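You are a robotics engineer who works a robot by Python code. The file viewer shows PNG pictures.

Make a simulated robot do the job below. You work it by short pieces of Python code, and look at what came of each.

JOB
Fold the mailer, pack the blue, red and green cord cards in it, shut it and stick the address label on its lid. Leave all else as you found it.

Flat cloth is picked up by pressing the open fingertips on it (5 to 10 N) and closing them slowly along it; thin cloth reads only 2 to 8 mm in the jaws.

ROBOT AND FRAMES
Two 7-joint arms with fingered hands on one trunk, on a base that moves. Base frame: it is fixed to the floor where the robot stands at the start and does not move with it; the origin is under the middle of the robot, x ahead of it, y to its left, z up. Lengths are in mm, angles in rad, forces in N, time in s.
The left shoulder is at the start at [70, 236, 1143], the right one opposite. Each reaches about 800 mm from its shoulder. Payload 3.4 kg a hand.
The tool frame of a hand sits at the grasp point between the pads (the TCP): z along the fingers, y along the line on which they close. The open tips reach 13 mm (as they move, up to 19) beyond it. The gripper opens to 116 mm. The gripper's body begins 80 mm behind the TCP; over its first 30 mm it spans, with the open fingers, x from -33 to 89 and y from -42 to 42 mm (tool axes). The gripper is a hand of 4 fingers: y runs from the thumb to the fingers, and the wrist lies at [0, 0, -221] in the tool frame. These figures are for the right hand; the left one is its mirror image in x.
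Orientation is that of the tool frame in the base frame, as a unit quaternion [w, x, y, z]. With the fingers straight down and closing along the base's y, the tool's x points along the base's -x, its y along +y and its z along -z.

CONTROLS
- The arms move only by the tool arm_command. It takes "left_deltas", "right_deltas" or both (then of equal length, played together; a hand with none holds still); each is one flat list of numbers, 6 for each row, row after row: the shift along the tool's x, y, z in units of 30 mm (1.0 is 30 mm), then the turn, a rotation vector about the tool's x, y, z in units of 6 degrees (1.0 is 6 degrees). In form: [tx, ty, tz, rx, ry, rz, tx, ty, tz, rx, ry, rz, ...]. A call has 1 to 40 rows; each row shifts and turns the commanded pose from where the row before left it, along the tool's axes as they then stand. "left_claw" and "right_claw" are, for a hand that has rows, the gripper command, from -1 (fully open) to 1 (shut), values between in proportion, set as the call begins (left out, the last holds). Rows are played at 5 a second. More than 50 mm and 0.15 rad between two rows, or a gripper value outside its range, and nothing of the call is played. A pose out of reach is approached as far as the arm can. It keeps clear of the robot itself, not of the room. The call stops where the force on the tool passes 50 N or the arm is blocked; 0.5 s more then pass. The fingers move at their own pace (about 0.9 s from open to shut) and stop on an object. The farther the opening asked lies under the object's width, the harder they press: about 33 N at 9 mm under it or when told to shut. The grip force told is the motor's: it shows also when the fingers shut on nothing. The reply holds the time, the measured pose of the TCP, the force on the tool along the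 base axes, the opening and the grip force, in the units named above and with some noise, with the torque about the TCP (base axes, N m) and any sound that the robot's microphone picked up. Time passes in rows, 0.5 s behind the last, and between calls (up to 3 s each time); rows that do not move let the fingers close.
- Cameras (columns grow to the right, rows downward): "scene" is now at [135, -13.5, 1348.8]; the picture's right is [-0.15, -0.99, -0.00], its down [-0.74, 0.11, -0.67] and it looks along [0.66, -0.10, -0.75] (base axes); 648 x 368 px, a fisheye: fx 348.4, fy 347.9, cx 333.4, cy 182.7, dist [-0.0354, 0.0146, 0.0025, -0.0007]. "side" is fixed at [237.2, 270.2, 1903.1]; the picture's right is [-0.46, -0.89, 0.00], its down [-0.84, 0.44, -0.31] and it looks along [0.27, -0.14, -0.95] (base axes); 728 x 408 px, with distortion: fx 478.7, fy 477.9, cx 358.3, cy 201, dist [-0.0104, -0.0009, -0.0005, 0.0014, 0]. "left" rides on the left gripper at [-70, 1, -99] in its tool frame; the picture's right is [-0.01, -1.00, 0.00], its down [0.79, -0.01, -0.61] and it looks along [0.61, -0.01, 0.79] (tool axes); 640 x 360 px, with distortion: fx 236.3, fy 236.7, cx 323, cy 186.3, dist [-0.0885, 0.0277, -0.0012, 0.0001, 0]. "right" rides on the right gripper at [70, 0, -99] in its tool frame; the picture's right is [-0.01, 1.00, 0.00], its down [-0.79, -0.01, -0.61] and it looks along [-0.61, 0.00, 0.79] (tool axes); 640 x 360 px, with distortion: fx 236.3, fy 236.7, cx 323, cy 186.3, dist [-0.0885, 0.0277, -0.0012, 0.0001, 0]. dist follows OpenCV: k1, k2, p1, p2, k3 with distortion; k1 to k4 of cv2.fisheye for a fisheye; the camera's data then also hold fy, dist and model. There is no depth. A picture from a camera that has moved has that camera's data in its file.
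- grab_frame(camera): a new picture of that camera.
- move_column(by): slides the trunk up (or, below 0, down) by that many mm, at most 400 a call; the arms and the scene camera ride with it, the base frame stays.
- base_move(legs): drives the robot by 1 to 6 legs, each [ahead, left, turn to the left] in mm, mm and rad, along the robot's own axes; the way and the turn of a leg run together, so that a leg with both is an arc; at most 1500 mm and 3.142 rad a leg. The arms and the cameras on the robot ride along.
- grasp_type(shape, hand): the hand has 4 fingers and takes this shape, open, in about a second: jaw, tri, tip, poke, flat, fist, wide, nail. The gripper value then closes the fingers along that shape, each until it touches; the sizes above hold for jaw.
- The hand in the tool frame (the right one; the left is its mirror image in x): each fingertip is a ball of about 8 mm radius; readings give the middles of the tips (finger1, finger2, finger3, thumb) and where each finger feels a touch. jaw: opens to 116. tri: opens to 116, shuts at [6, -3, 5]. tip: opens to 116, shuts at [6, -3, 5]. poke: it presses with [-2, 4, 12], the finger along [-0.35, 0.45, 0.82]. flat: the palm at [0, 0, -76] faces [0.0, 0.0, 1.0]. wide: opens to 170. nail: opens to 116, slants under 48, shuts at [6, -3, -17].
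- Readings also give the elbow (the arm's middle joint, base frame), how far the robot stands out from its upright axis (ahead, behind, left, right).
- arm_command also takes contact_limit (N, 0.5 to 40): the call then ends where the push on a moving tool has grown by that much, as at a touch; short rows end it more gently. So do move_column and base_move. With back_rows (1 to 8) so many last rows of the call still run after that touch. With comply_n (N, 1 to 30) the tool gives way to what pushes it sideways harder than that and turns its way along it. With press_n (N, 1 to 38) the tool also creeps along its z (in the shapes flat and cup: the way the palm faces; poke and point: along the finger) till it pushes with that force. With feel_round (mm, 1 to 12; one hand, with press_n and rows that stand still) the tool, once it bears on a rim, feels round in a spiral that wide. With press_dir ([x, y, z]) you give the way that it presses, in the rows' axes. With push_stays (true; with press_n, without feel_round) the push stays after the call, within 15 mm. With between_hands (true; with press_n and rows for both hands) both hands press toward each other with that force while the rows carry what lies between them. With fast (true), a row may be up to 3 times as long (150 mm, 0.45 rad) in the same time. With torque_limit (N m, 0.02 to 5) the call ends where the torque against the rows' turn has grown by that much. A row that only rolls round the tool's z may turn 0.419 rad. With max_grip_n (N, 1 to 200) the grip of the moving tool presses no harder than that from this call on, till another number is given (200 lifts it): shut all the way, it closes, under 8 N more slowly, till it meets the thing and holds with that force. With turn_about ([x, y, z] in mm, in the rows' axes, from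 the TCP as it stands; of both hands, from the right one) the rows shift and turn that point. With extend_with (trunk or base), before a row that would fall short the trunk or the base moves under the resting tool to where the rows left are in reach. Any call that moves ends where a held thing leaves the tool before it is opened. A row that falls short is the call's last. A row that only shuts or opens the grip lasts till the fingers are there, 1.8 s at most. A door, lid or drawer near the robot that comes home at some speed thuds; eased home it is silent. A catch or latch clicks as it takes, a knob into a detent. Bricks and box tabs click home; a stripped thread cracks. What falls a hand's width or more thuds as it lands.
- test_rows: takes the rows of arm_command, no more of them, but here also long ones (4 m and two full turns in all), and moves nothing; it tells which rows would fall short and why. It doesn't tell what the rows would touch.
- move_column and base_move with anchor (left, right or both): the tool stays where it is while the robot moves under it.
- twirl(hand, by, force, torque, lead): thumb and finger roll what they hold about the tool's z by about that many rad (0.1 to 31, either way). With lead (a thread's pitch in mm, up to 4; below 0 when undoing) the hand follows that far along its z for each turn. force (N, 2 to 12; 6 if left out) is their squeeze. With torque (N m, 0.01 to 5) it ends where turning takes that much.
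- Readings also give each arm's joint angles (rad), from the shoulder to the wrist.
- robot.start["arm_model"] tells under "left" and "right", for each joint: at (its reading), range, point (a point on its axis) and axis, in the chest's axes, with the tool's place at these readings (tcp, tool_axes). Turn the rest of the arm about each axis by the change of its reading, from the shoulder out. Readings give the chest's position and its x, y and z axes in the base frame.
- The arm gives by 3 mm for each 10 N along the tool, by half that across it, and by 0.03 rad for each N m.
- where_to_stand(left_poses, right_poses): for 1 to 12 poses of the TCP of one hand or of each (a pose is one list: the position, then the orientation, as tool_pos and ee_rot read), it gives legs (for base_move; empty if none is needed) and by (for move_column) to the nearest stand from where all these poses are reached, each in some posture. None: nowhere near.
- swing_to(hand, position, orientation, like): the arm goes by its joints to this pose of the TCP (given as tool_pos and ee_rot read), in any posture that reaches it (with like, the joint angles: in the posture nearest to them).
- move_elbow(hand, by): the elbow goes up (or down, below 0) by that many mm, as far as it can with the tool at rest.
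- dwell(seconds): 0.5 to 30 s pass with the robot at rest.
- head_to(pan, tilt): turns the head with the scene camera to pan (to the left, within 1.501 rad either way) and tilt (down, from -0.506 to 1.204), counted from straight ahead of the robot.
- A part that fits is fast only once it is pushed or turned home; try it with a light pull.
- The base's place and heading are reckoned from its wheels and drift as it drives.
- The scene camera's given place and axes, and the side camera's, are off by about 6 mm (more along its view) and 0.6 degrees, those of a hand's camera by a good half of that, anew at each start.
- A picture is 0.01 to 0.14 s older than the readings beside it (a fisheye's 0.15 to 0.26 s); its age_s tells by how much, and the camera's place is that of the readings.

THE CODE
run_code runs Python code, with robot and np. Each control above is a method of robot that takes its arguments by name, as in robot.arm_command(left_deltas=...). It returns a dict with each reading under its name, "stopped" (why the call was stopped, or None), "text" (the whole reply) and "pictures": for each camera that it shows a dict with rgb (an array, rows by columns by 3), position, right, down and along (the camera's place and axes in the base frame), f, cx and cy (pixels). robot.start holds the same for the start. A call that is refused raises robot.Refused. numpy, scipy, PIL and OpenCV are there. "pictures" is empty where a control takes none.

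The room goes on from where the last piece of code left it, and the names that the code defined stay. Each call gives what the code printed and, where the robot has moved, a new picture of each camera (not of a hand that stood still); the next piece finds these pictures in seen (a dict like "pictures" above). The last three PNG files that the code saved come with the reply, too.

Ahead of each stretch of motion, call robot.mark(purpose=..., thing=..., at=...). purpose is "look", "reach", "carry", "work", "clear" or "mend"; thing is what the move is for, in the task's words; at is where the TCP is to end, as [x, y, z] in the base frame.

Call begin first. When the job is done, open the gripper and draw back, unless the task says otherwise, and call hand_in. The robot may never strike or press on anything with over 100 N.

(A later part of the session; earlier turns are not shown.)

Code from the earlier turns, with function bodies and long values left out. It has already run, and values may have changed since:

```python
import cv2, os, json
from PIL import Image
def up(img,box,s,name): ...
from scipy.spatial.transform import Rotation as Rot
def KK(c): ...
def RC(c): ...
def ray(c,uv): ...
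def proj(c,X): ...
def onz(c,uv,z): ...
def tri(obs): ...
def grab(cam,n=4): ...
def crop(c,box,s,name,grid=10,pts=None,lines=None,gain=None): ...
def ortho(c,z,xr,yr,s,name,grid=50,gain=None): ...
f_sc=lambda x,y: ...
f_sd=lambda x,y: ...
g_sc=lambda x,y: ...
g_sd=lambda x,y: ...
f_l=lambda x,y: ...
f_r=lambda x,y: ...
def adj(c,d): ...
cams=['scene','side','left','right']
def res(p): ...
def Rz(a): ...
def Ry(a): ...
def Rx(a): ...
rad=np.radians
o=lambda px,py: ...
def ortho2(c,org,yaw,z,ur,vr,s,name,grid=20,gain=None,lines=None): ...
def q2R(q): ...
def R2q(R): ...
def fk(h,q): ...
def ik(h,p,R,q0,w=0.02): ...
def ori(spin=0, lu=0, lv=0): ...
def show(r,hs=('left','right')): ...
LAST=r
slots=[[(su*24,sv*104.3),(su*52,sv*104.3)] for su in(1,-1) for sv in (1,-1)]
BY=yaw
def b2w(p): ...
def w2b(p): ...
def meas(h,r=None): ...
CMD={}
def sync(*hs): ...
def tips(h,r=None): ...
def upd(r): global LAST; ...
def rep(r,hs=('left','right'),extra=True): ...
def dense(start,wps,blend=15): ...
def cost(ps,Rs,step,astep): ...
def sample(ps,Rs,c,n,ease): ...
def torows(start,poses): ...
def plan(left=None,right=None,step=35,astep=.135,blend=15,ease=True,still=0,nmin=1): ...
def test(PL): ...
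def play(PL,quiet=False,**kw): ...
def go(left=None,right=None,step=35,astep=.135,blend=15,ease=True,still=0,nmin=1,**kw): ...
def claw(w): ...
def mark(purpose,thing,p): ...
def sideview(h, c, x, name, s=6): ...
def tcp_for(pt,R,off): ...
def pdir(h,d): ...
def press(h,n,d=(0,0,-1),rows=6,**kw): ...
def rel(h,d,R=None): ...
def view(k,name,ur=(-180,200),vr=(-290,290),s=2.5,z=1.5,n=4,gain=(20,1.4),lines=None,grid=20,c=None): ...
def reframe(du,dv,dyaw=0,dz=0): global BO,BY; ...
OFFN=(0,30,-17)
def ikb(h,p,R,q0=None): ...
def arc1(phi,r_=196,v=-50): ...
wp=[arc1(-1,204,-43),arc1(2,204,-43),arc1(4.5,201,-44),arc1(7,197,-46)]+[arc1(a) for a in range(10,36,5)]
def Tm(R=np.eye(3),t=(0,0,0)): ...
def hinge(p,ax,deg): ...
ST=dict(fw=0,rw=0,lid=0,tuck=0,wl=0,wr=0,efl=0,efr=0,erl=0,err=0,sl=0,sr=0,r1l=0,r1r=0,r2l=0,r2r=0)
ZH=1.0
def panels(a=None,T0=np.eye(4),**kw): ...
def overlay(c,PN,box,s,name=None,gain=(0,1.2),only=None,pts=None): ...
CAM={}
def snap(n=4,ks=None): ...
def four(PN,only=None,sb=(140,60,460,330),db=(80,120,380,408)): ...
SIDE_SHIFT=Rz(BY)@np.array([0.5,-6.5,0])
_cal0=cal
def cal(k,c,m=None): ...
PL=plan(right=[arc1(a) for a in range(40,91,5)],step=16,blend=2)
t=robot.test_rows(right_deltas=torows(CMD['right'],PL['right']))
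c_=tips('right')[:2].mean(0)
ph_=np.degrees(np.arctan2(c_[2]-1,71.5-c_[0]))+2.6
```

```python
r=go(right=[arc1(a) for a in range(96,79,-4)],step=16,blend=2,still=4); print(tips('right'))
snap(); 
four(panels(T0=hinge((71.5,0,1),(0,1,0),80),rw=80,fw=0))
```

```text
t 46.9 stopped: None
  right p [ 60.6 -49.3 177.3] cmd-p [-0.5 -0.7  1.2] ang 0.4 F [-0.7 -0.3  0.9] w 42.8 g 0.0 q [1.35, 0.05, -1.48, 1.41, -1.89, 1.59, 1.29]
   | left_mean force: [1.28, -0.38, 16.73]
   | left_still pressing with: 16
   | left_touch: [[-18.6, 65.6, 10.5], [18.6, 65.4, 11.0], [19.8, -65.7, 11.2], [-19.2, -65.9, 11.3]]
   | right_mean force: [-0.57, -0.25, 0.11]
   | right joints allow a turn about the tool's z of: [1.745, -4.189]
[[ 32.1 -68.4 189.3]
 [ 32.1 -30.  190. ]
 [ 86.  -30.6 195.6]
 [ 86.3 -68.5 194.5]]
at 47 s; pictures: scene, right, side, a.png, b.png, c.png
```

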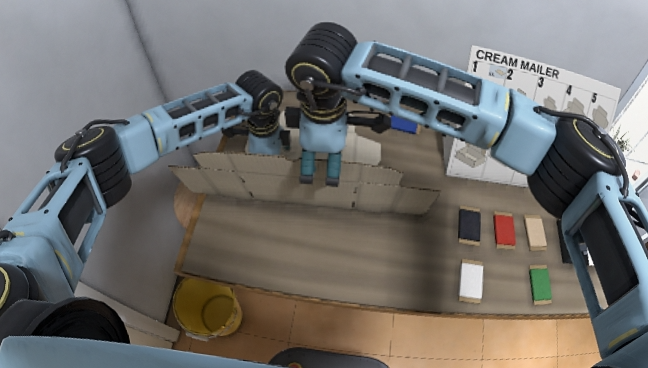

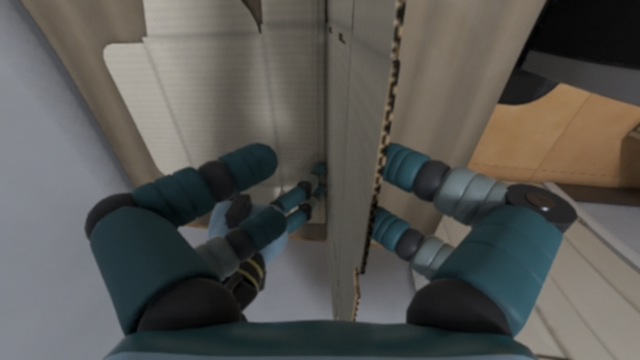

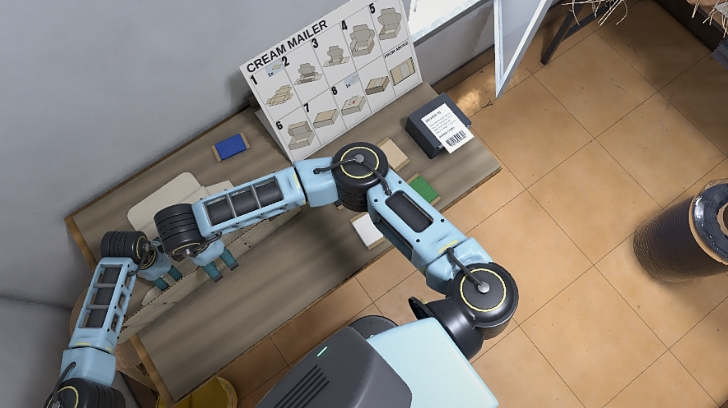

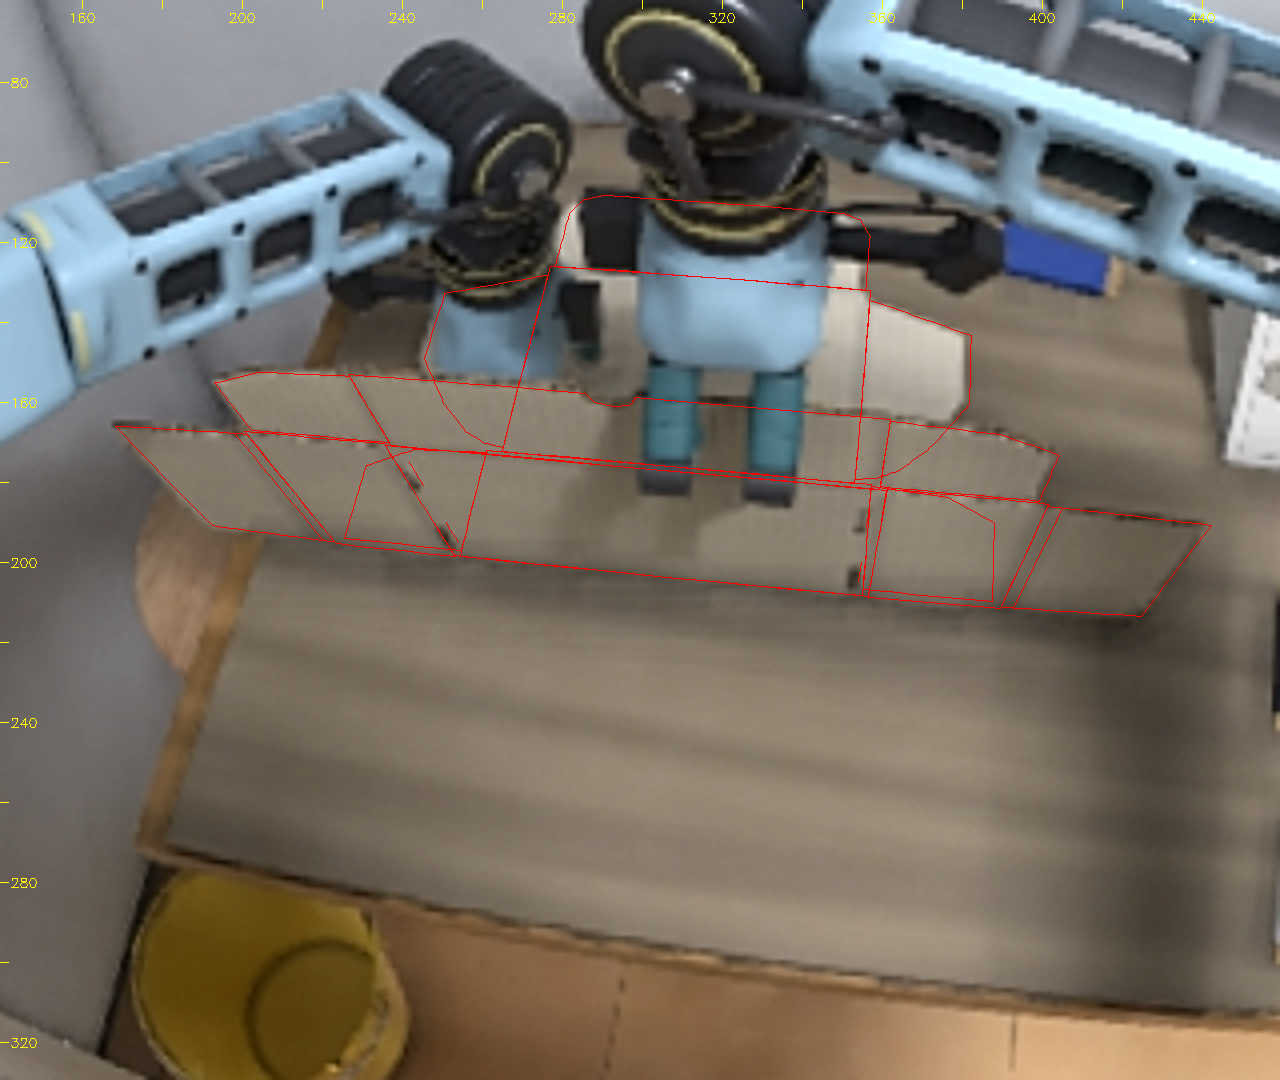

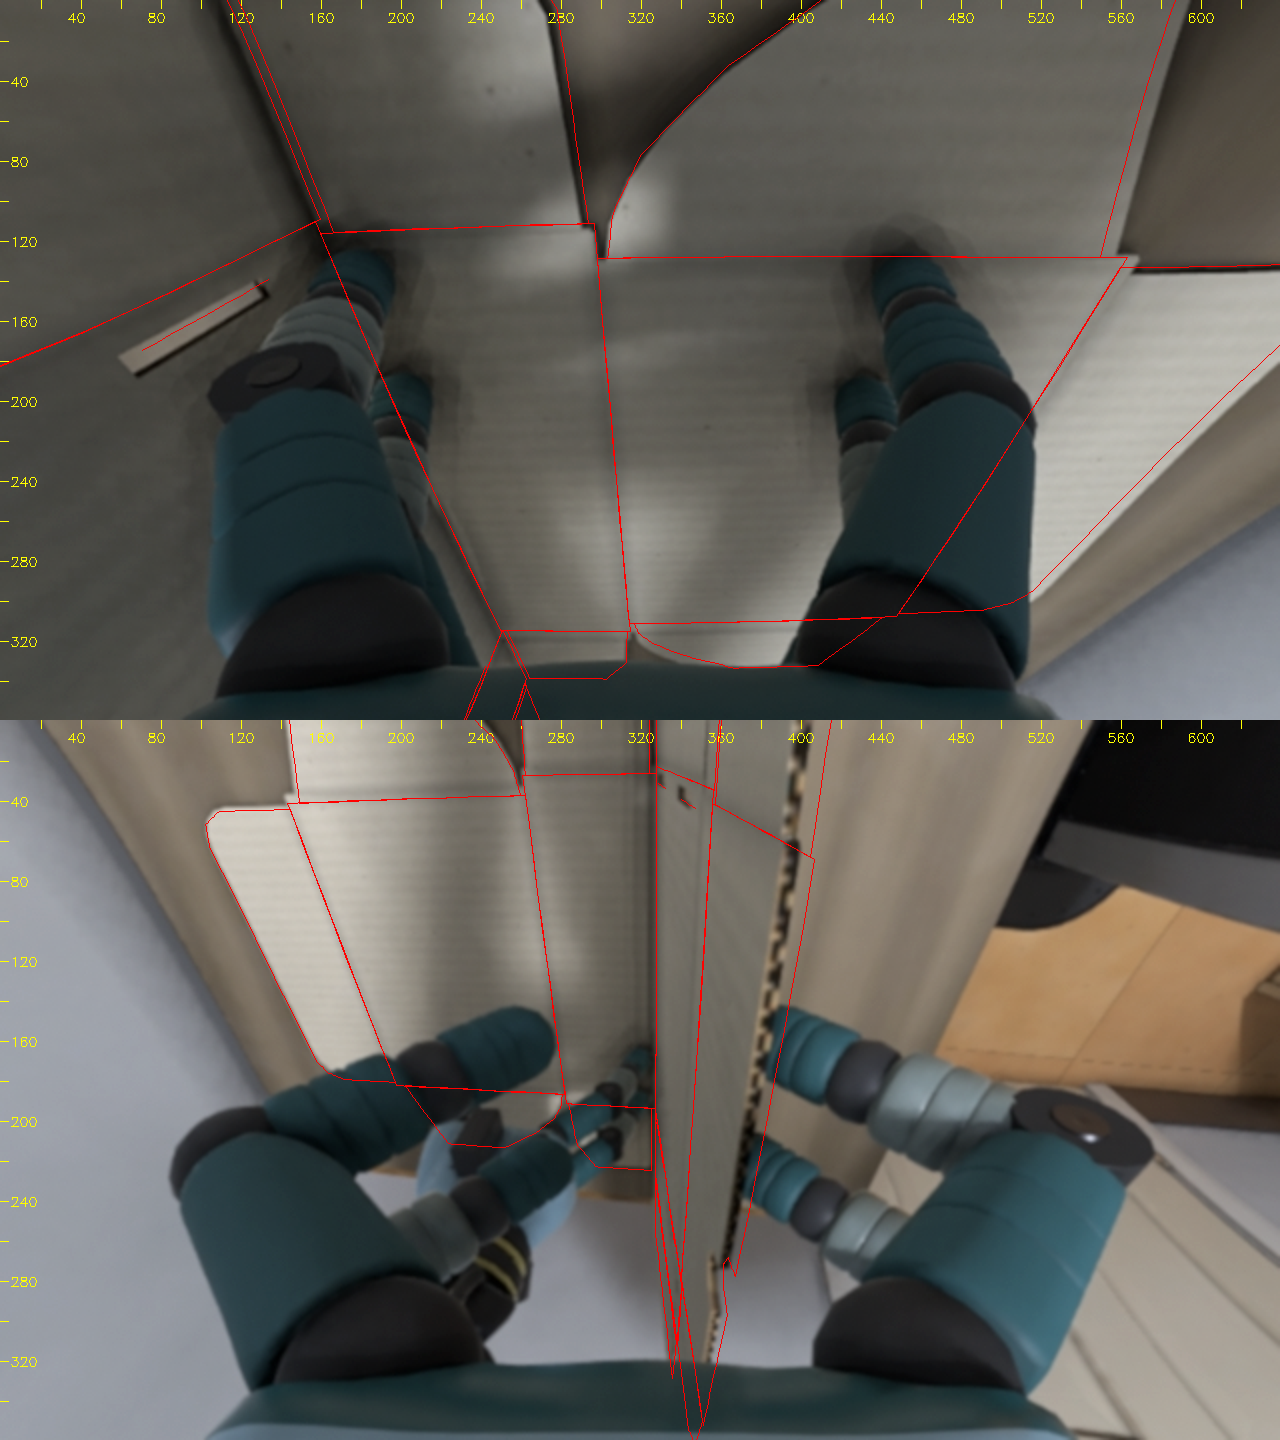

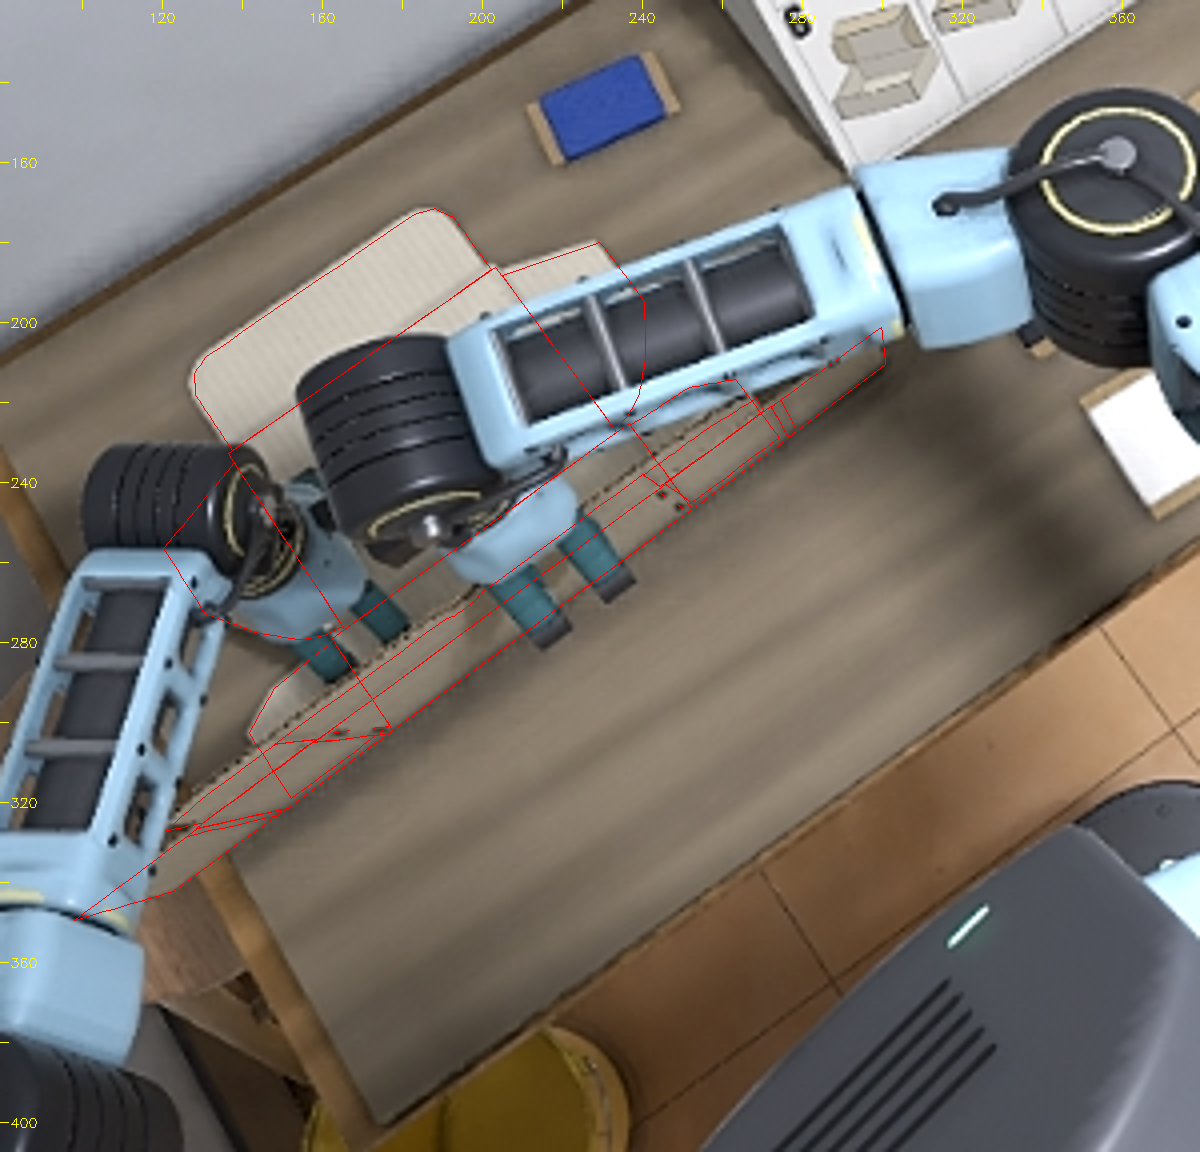

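```python
r=go(right=[arc1(a) for a in range(76,59,-4)],step=16,blend=2,still=4); print(tips('right'))
snap(); 
four(panels(T0=hinge((71.5,0,1),(0,1,0),62),rw=62,fw=0))
```

```text
t 49.0 stopped: None
  right p [ -0.8 -48.4 156.1] cmd-p [-0.8 -1.6 -0.7] ang 0.3 F [-0.6  0.2 -0.5] w 42.8 g 0.1 q [1.3, 0.12, -1.57, 1.73, -2.03, 1.58, 1.56]
   | left_mean force: [0.55, -0.2, 15.92]
   | left_still pressing with: 16
   | left_touch: [[-19.2, 66.1, 11.0], [19.4, 66.4, 10.4], [19.4, -65.9, 11.3], [-18.0, -66.5, 11.3]]
   | right_mean force: [-0.01, -0.11, -0.28]
   | right joints allow a turn about the tool's z of: [1.92, -4.538]
[[-30.4 -67.5 165.3]
 [-30.4 -29.1 165.9]
 [ 22.7 -29.6 176.8]
 [ 23.  -67.5 175.7]]
at 49 s; pictures: scene, right, side, a.png, b.png, c.png
```

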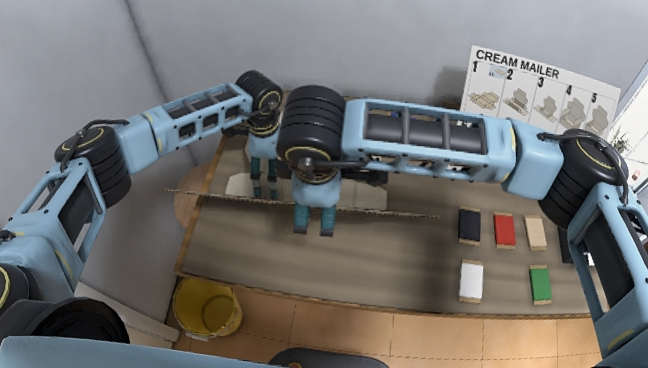

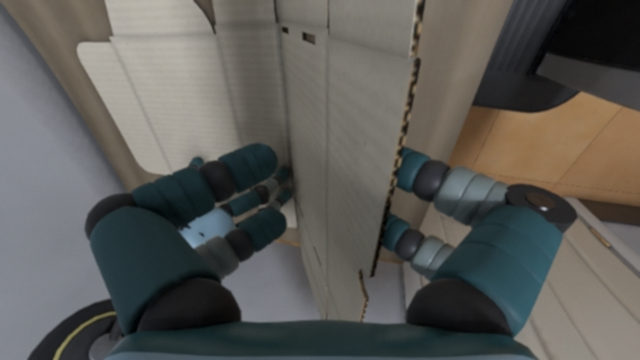

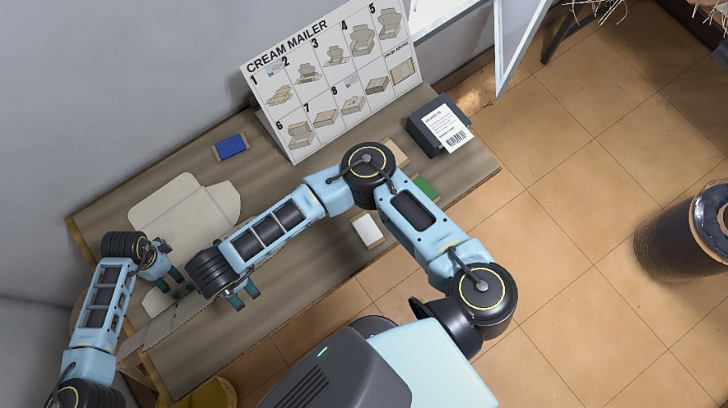

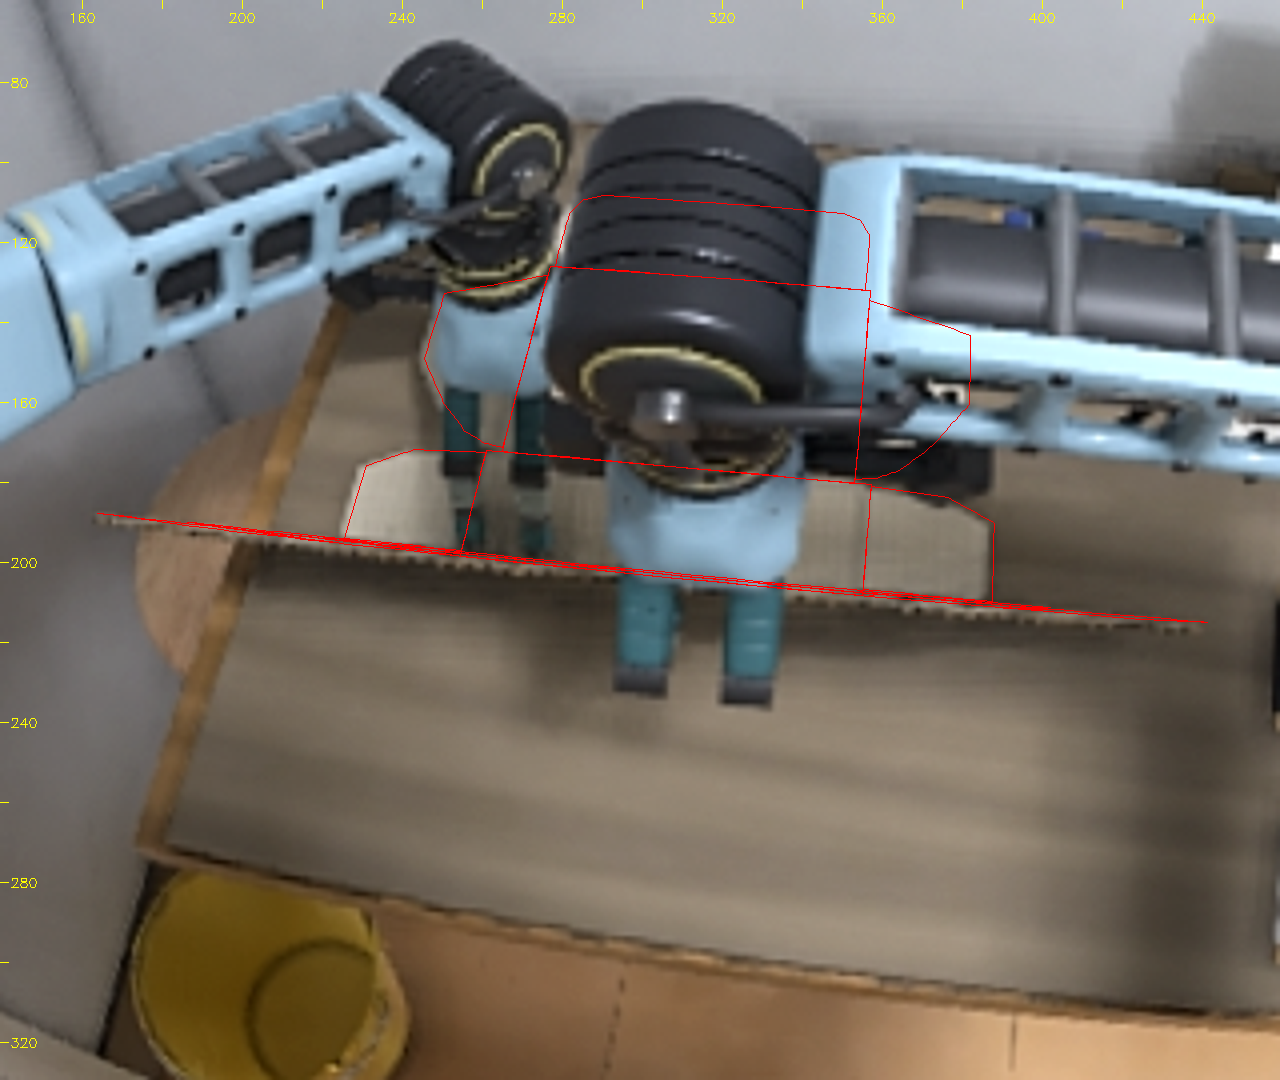

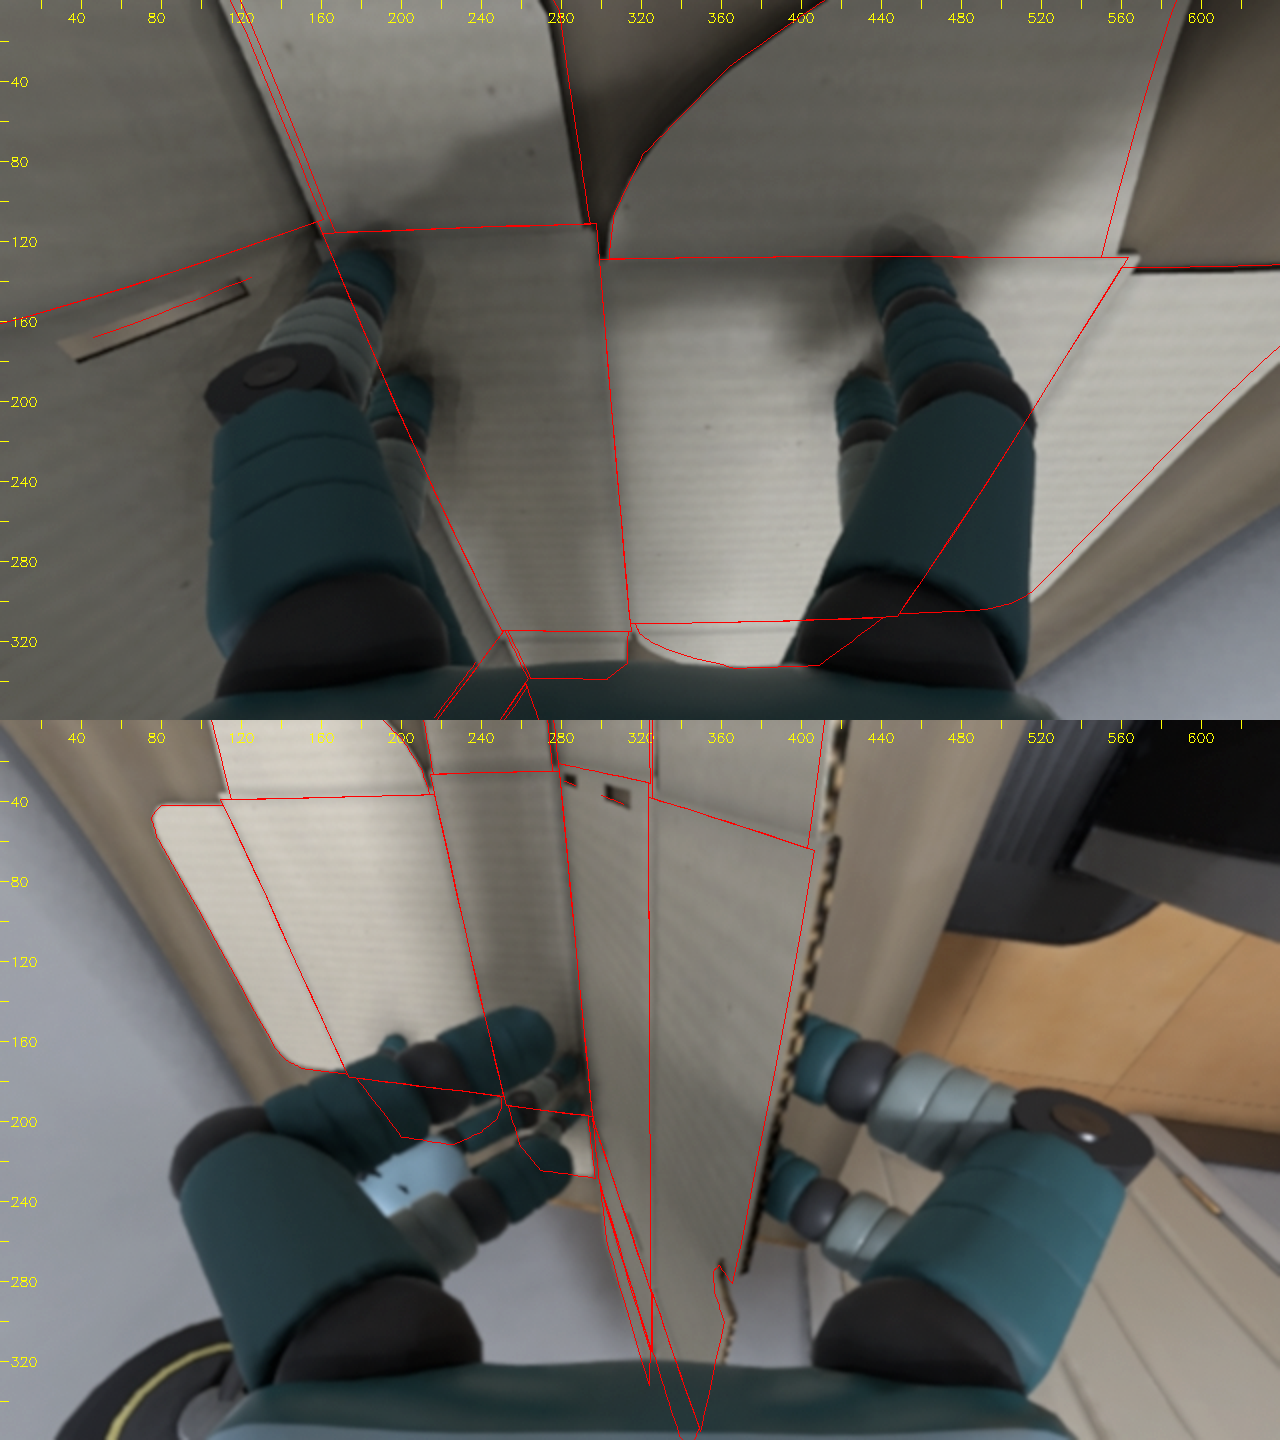

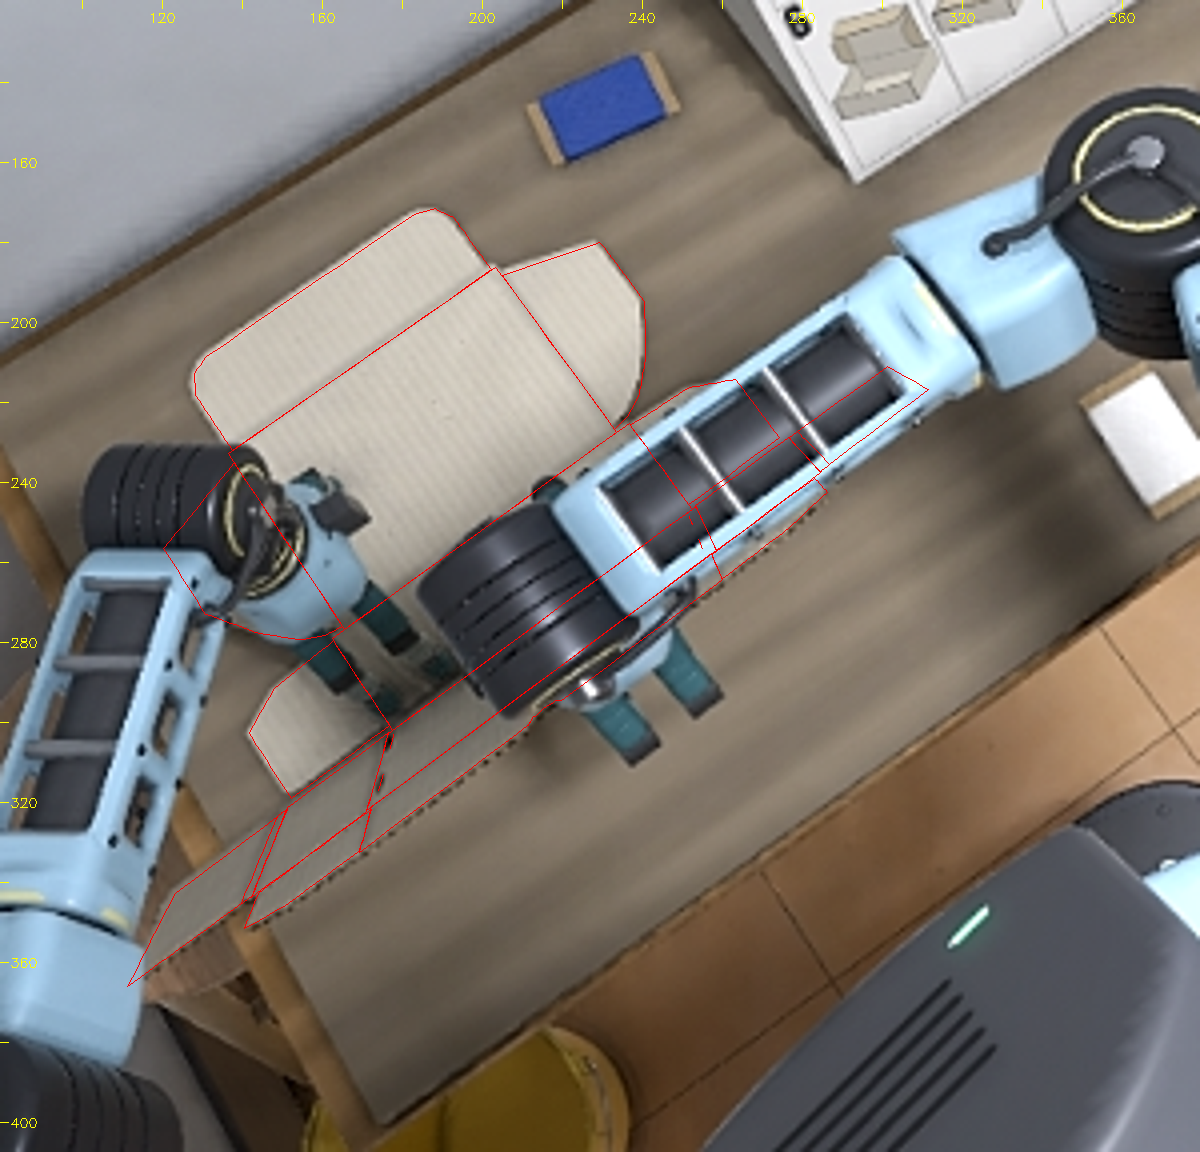

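```python
r=go(right=[arc1(a) for a in (56,52,48,45,42)],step=16,blend=2,still=4); print(tips('right'))
snap(); 
four(panels(T0=hinge((71.5,0,1),(0,1,0),50),rw=50,fw=0))
```

```text
t 51.2 stopped: None
  right p [-47.2 -49.  118.2] cmd-p [ 0.6 -1.  -0.7] ang 0.3 F [-0.1 -1.4  0.5] w 42.7 g 0.0 q [1.24, 0.11, -1.7, 1.88, -2.21, 1.57, 1.76]
   | left_mean force: [0.21, 0.06, 16.08]
   | left_still pressing with: 16
   | left_touch: [[-18.9, 66.6, 10.8], [18.5, 66.3, 10.3], [19.6, -66.3, 11.3], [-18.9, -65.6, 10.5]]
   | right_mean force: [0.21, 0.23, -0.32]
   | right joints allow a turn about the tool's z of: [1.745, -4.887]
[[-77.5 -68.  124.8]
 [-77.6 -29.6 125.3]
 [-25.7 -30.1 140.8]
 [-25.2 -68.  139.9]]
at 51 s; pictures: scene, right, side, a.png, b.png, c.png
```

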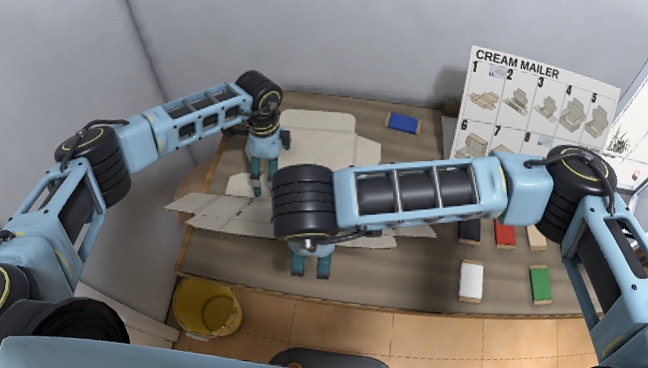

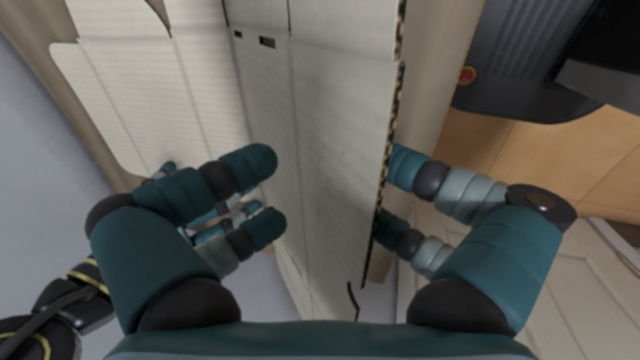

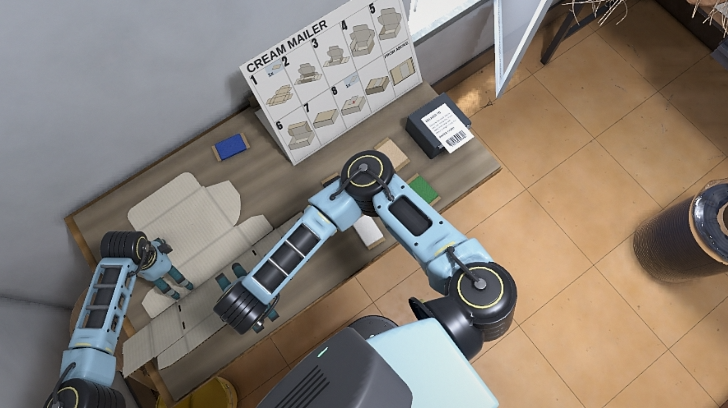

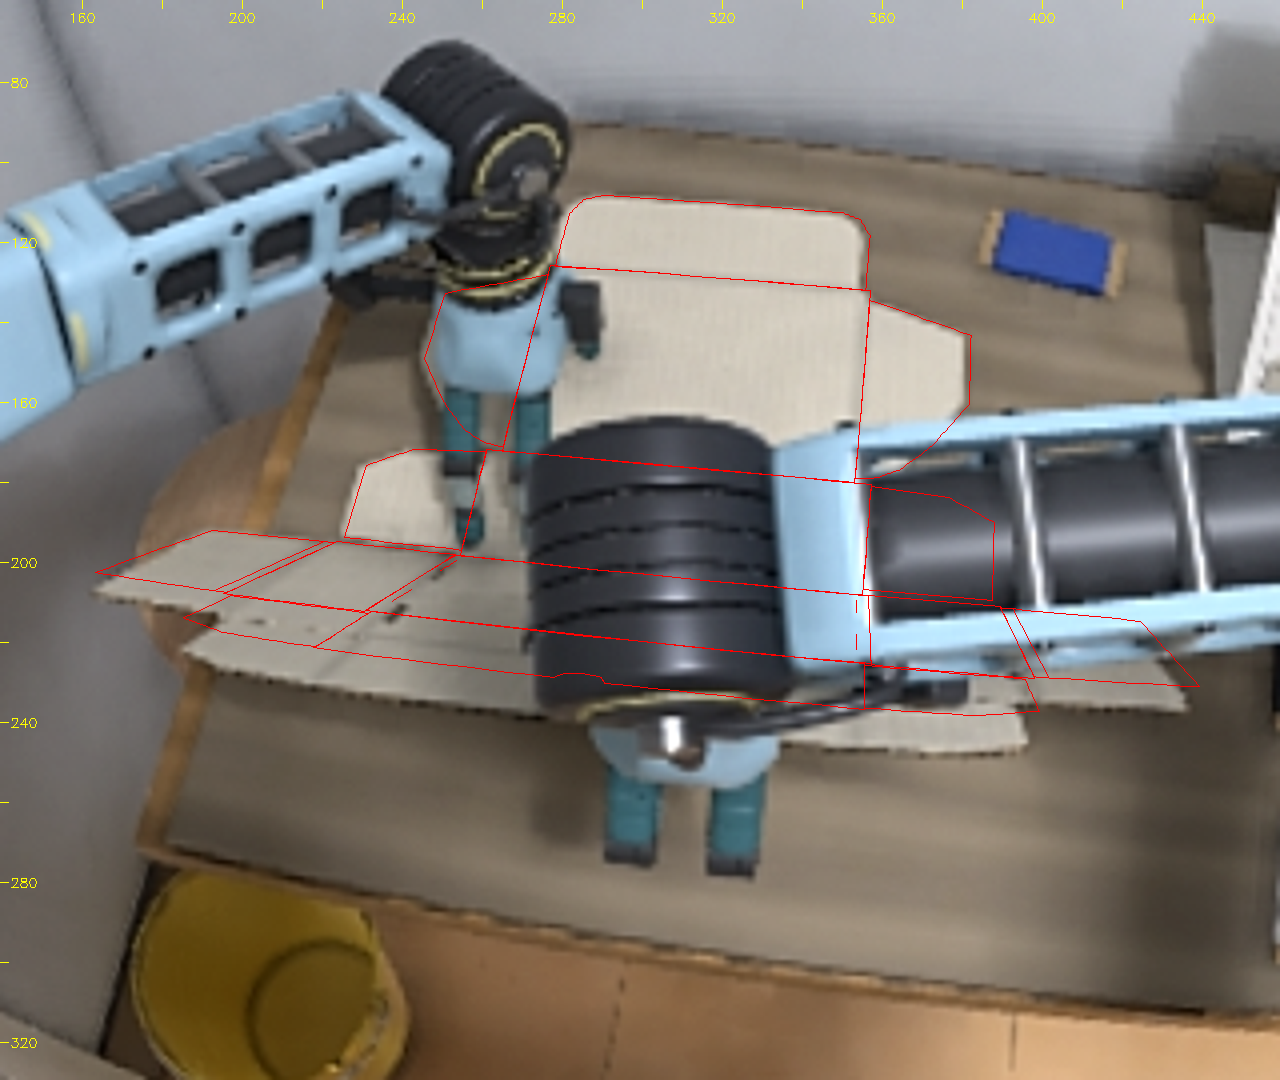

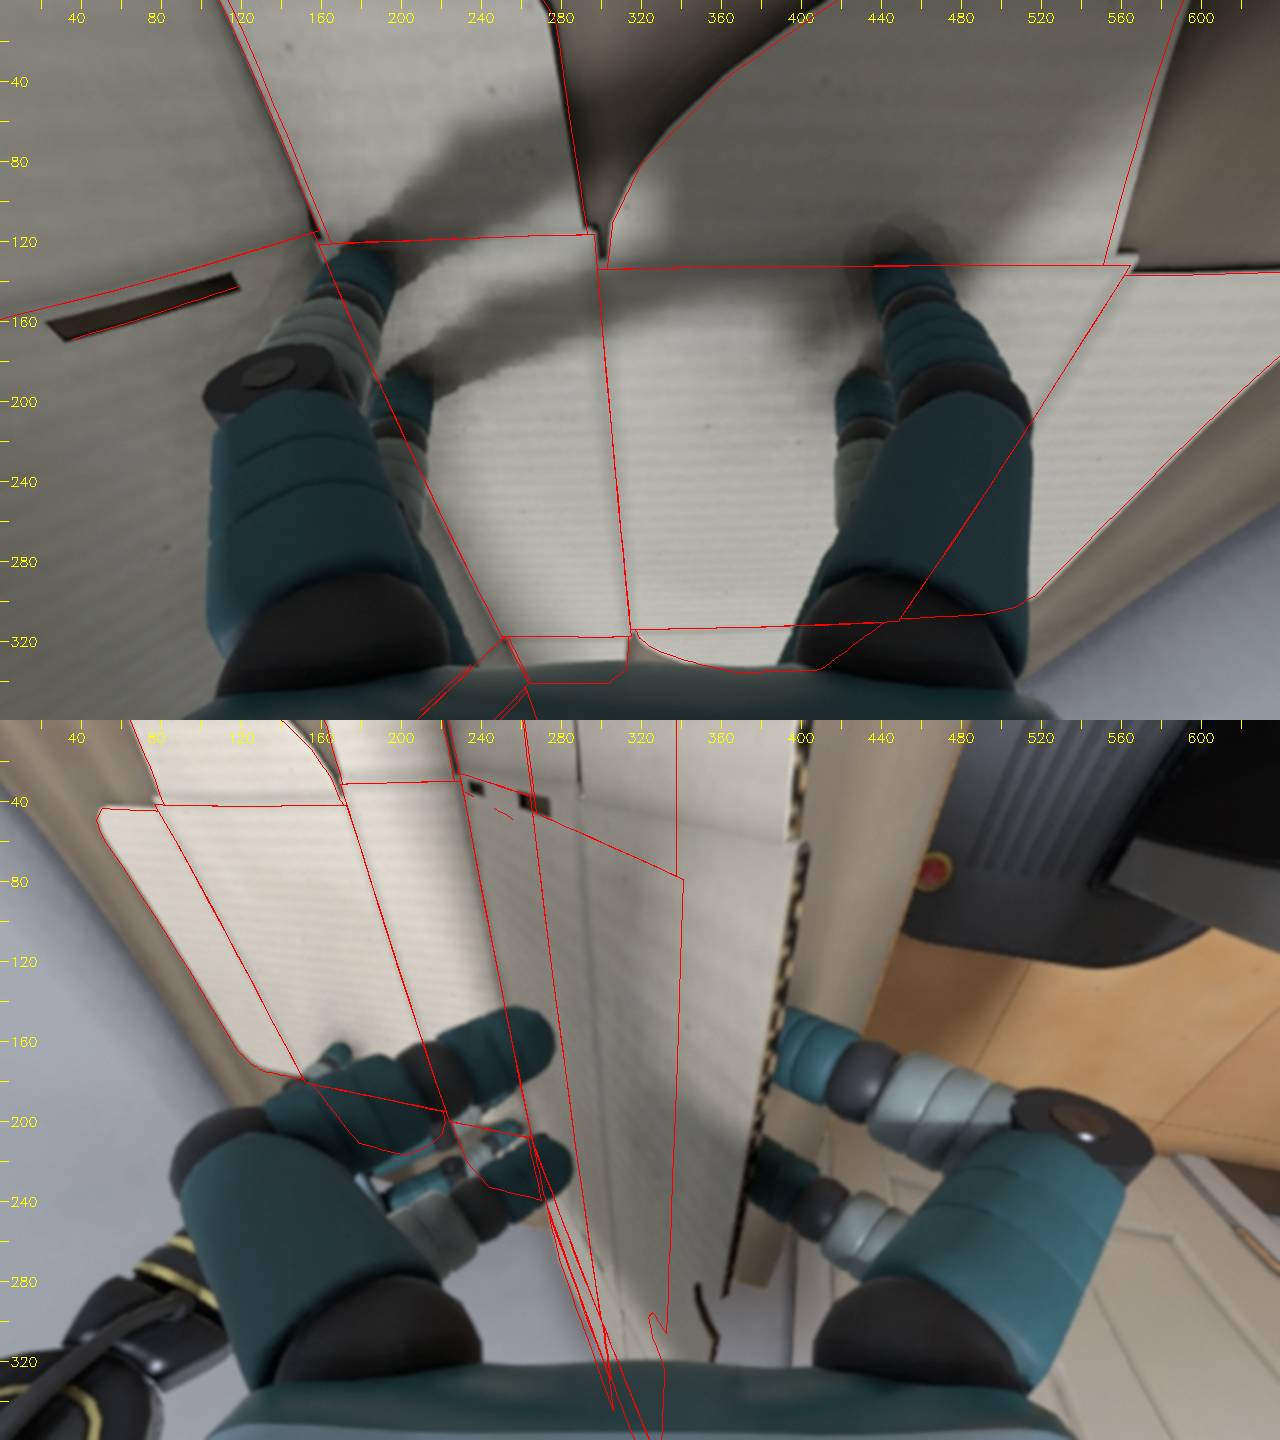

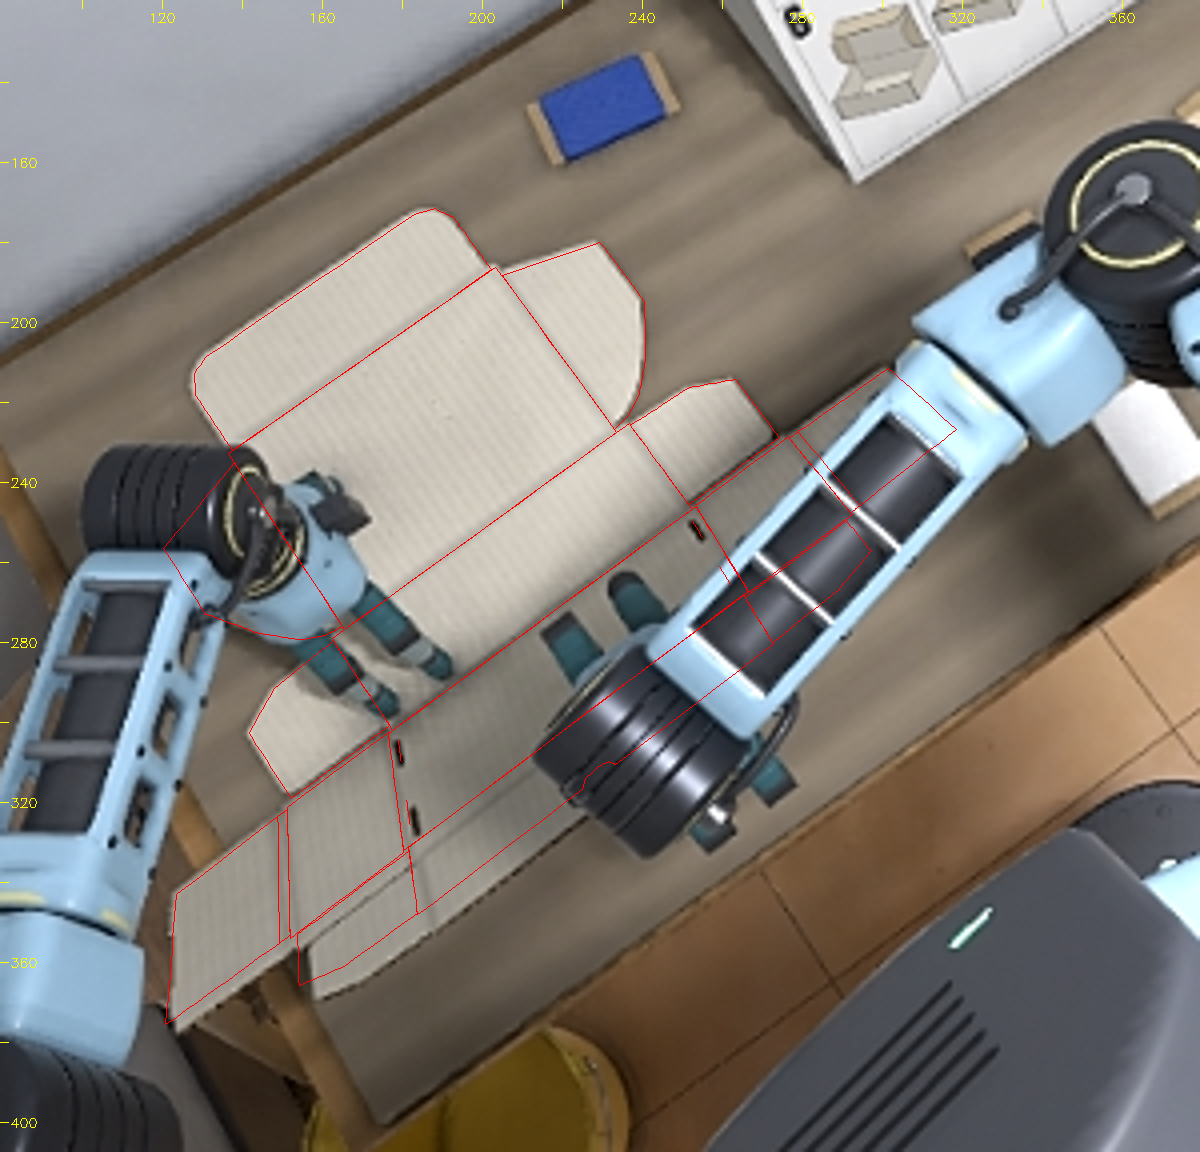

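```python
def seq(h,wps,n=None,step=35,astep=.135,blend=15,ease=True,start=None):
    D=dense(start or CMD[h],wps,blend); c=cost(*D,step,astep)
    if n is None: n=max(1,int(np.ceil(c[-1]+(1.4 if ease and c[-1]>3 else 0))))
    return sample(*D,c,n,ease)
def pad(PL,still=0):
    n=max(len(s) for s in PL.values())+still
    return {h:s+[s[-1]]*(n-len(s)) for h,s in PL.items()}
sync('left')
L=seq('left',[((148,78,45),ori(90)),((105,72,105),ori(125)),((50,66,85),ori(170)),((35,65,50),ori(180))],n=20,blend=12)
Rr=[CMD['right']]*3+seq('right',[arc1(a,v=-50-20*(42-a)/35) for a in (38,34,30,26,22,18,14,10,7)],n=12,blend=2)
PL=pad({'left':L,'right':Rr}); test(PL)
mark('reach','mailer base',(35,65,50))
r=play(PL,left_claw=claw(30)); print(tips('left'),tips('right'))
snap(); four(panels(T0=hinge((71.5,0,1),(0,1,0),7),rw=45,fw=0))
```

```text
20 rows; every row is in reach
left fingertips at the last pose, as now bent (base frame): [[515.0, 481.0, 801.0], [552.0, 488.0, 801.0], [527.0, 617.0, 801.0], [490.0, 610.0, 801.0]]
right fingertips at the last pose, as now bent (base frame): [[397.0, 368.0, 779.0], [390.0, 406.0, 779.0], [438.0, 415.0, 803.0], [445.0, 377.0, 803.0]]
t 56.4 stopped: None
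  left p [36.6 65.4 41.4] cmd-p [-1.6 -0.4  8.6] ang 0.3 F [-0.5  0.7 -0.2] w 30.8 g 0.0 q [0.85, 0.81, -1.28, 1.81, -2.09, 1.44, 2.58]
  right p [-90.  -69.8  14.7] cmd-p [ 0.3 -0.2 -0.9] ang 0.5 F [-0.3  0.2  0.3] w 42.7 g 0.1 q [1.07, 0.1, -2.01, 1.88, -2.64, 1.5, 2.01]
   | left joints allow a turn about the tool's z of: [5.76, -0.873]
   | right joints allow a turn about the tool's z of: [1.222, -5.585]
[[16.4 42.4 37.5]
 [55.4 41.5 37.8]
 [55.9 89.3 37.2]
 [18.  89.5 37.6]] [[-121.   -88.7   16.2]
 [-121.1  -50.3   16.6]
 [ -72.4  -51.    40.6]
 [ -72.   -88.9   39.8]]
at 56 s; pictures: scene, right, left, side, a.png, b.png, c.png
```

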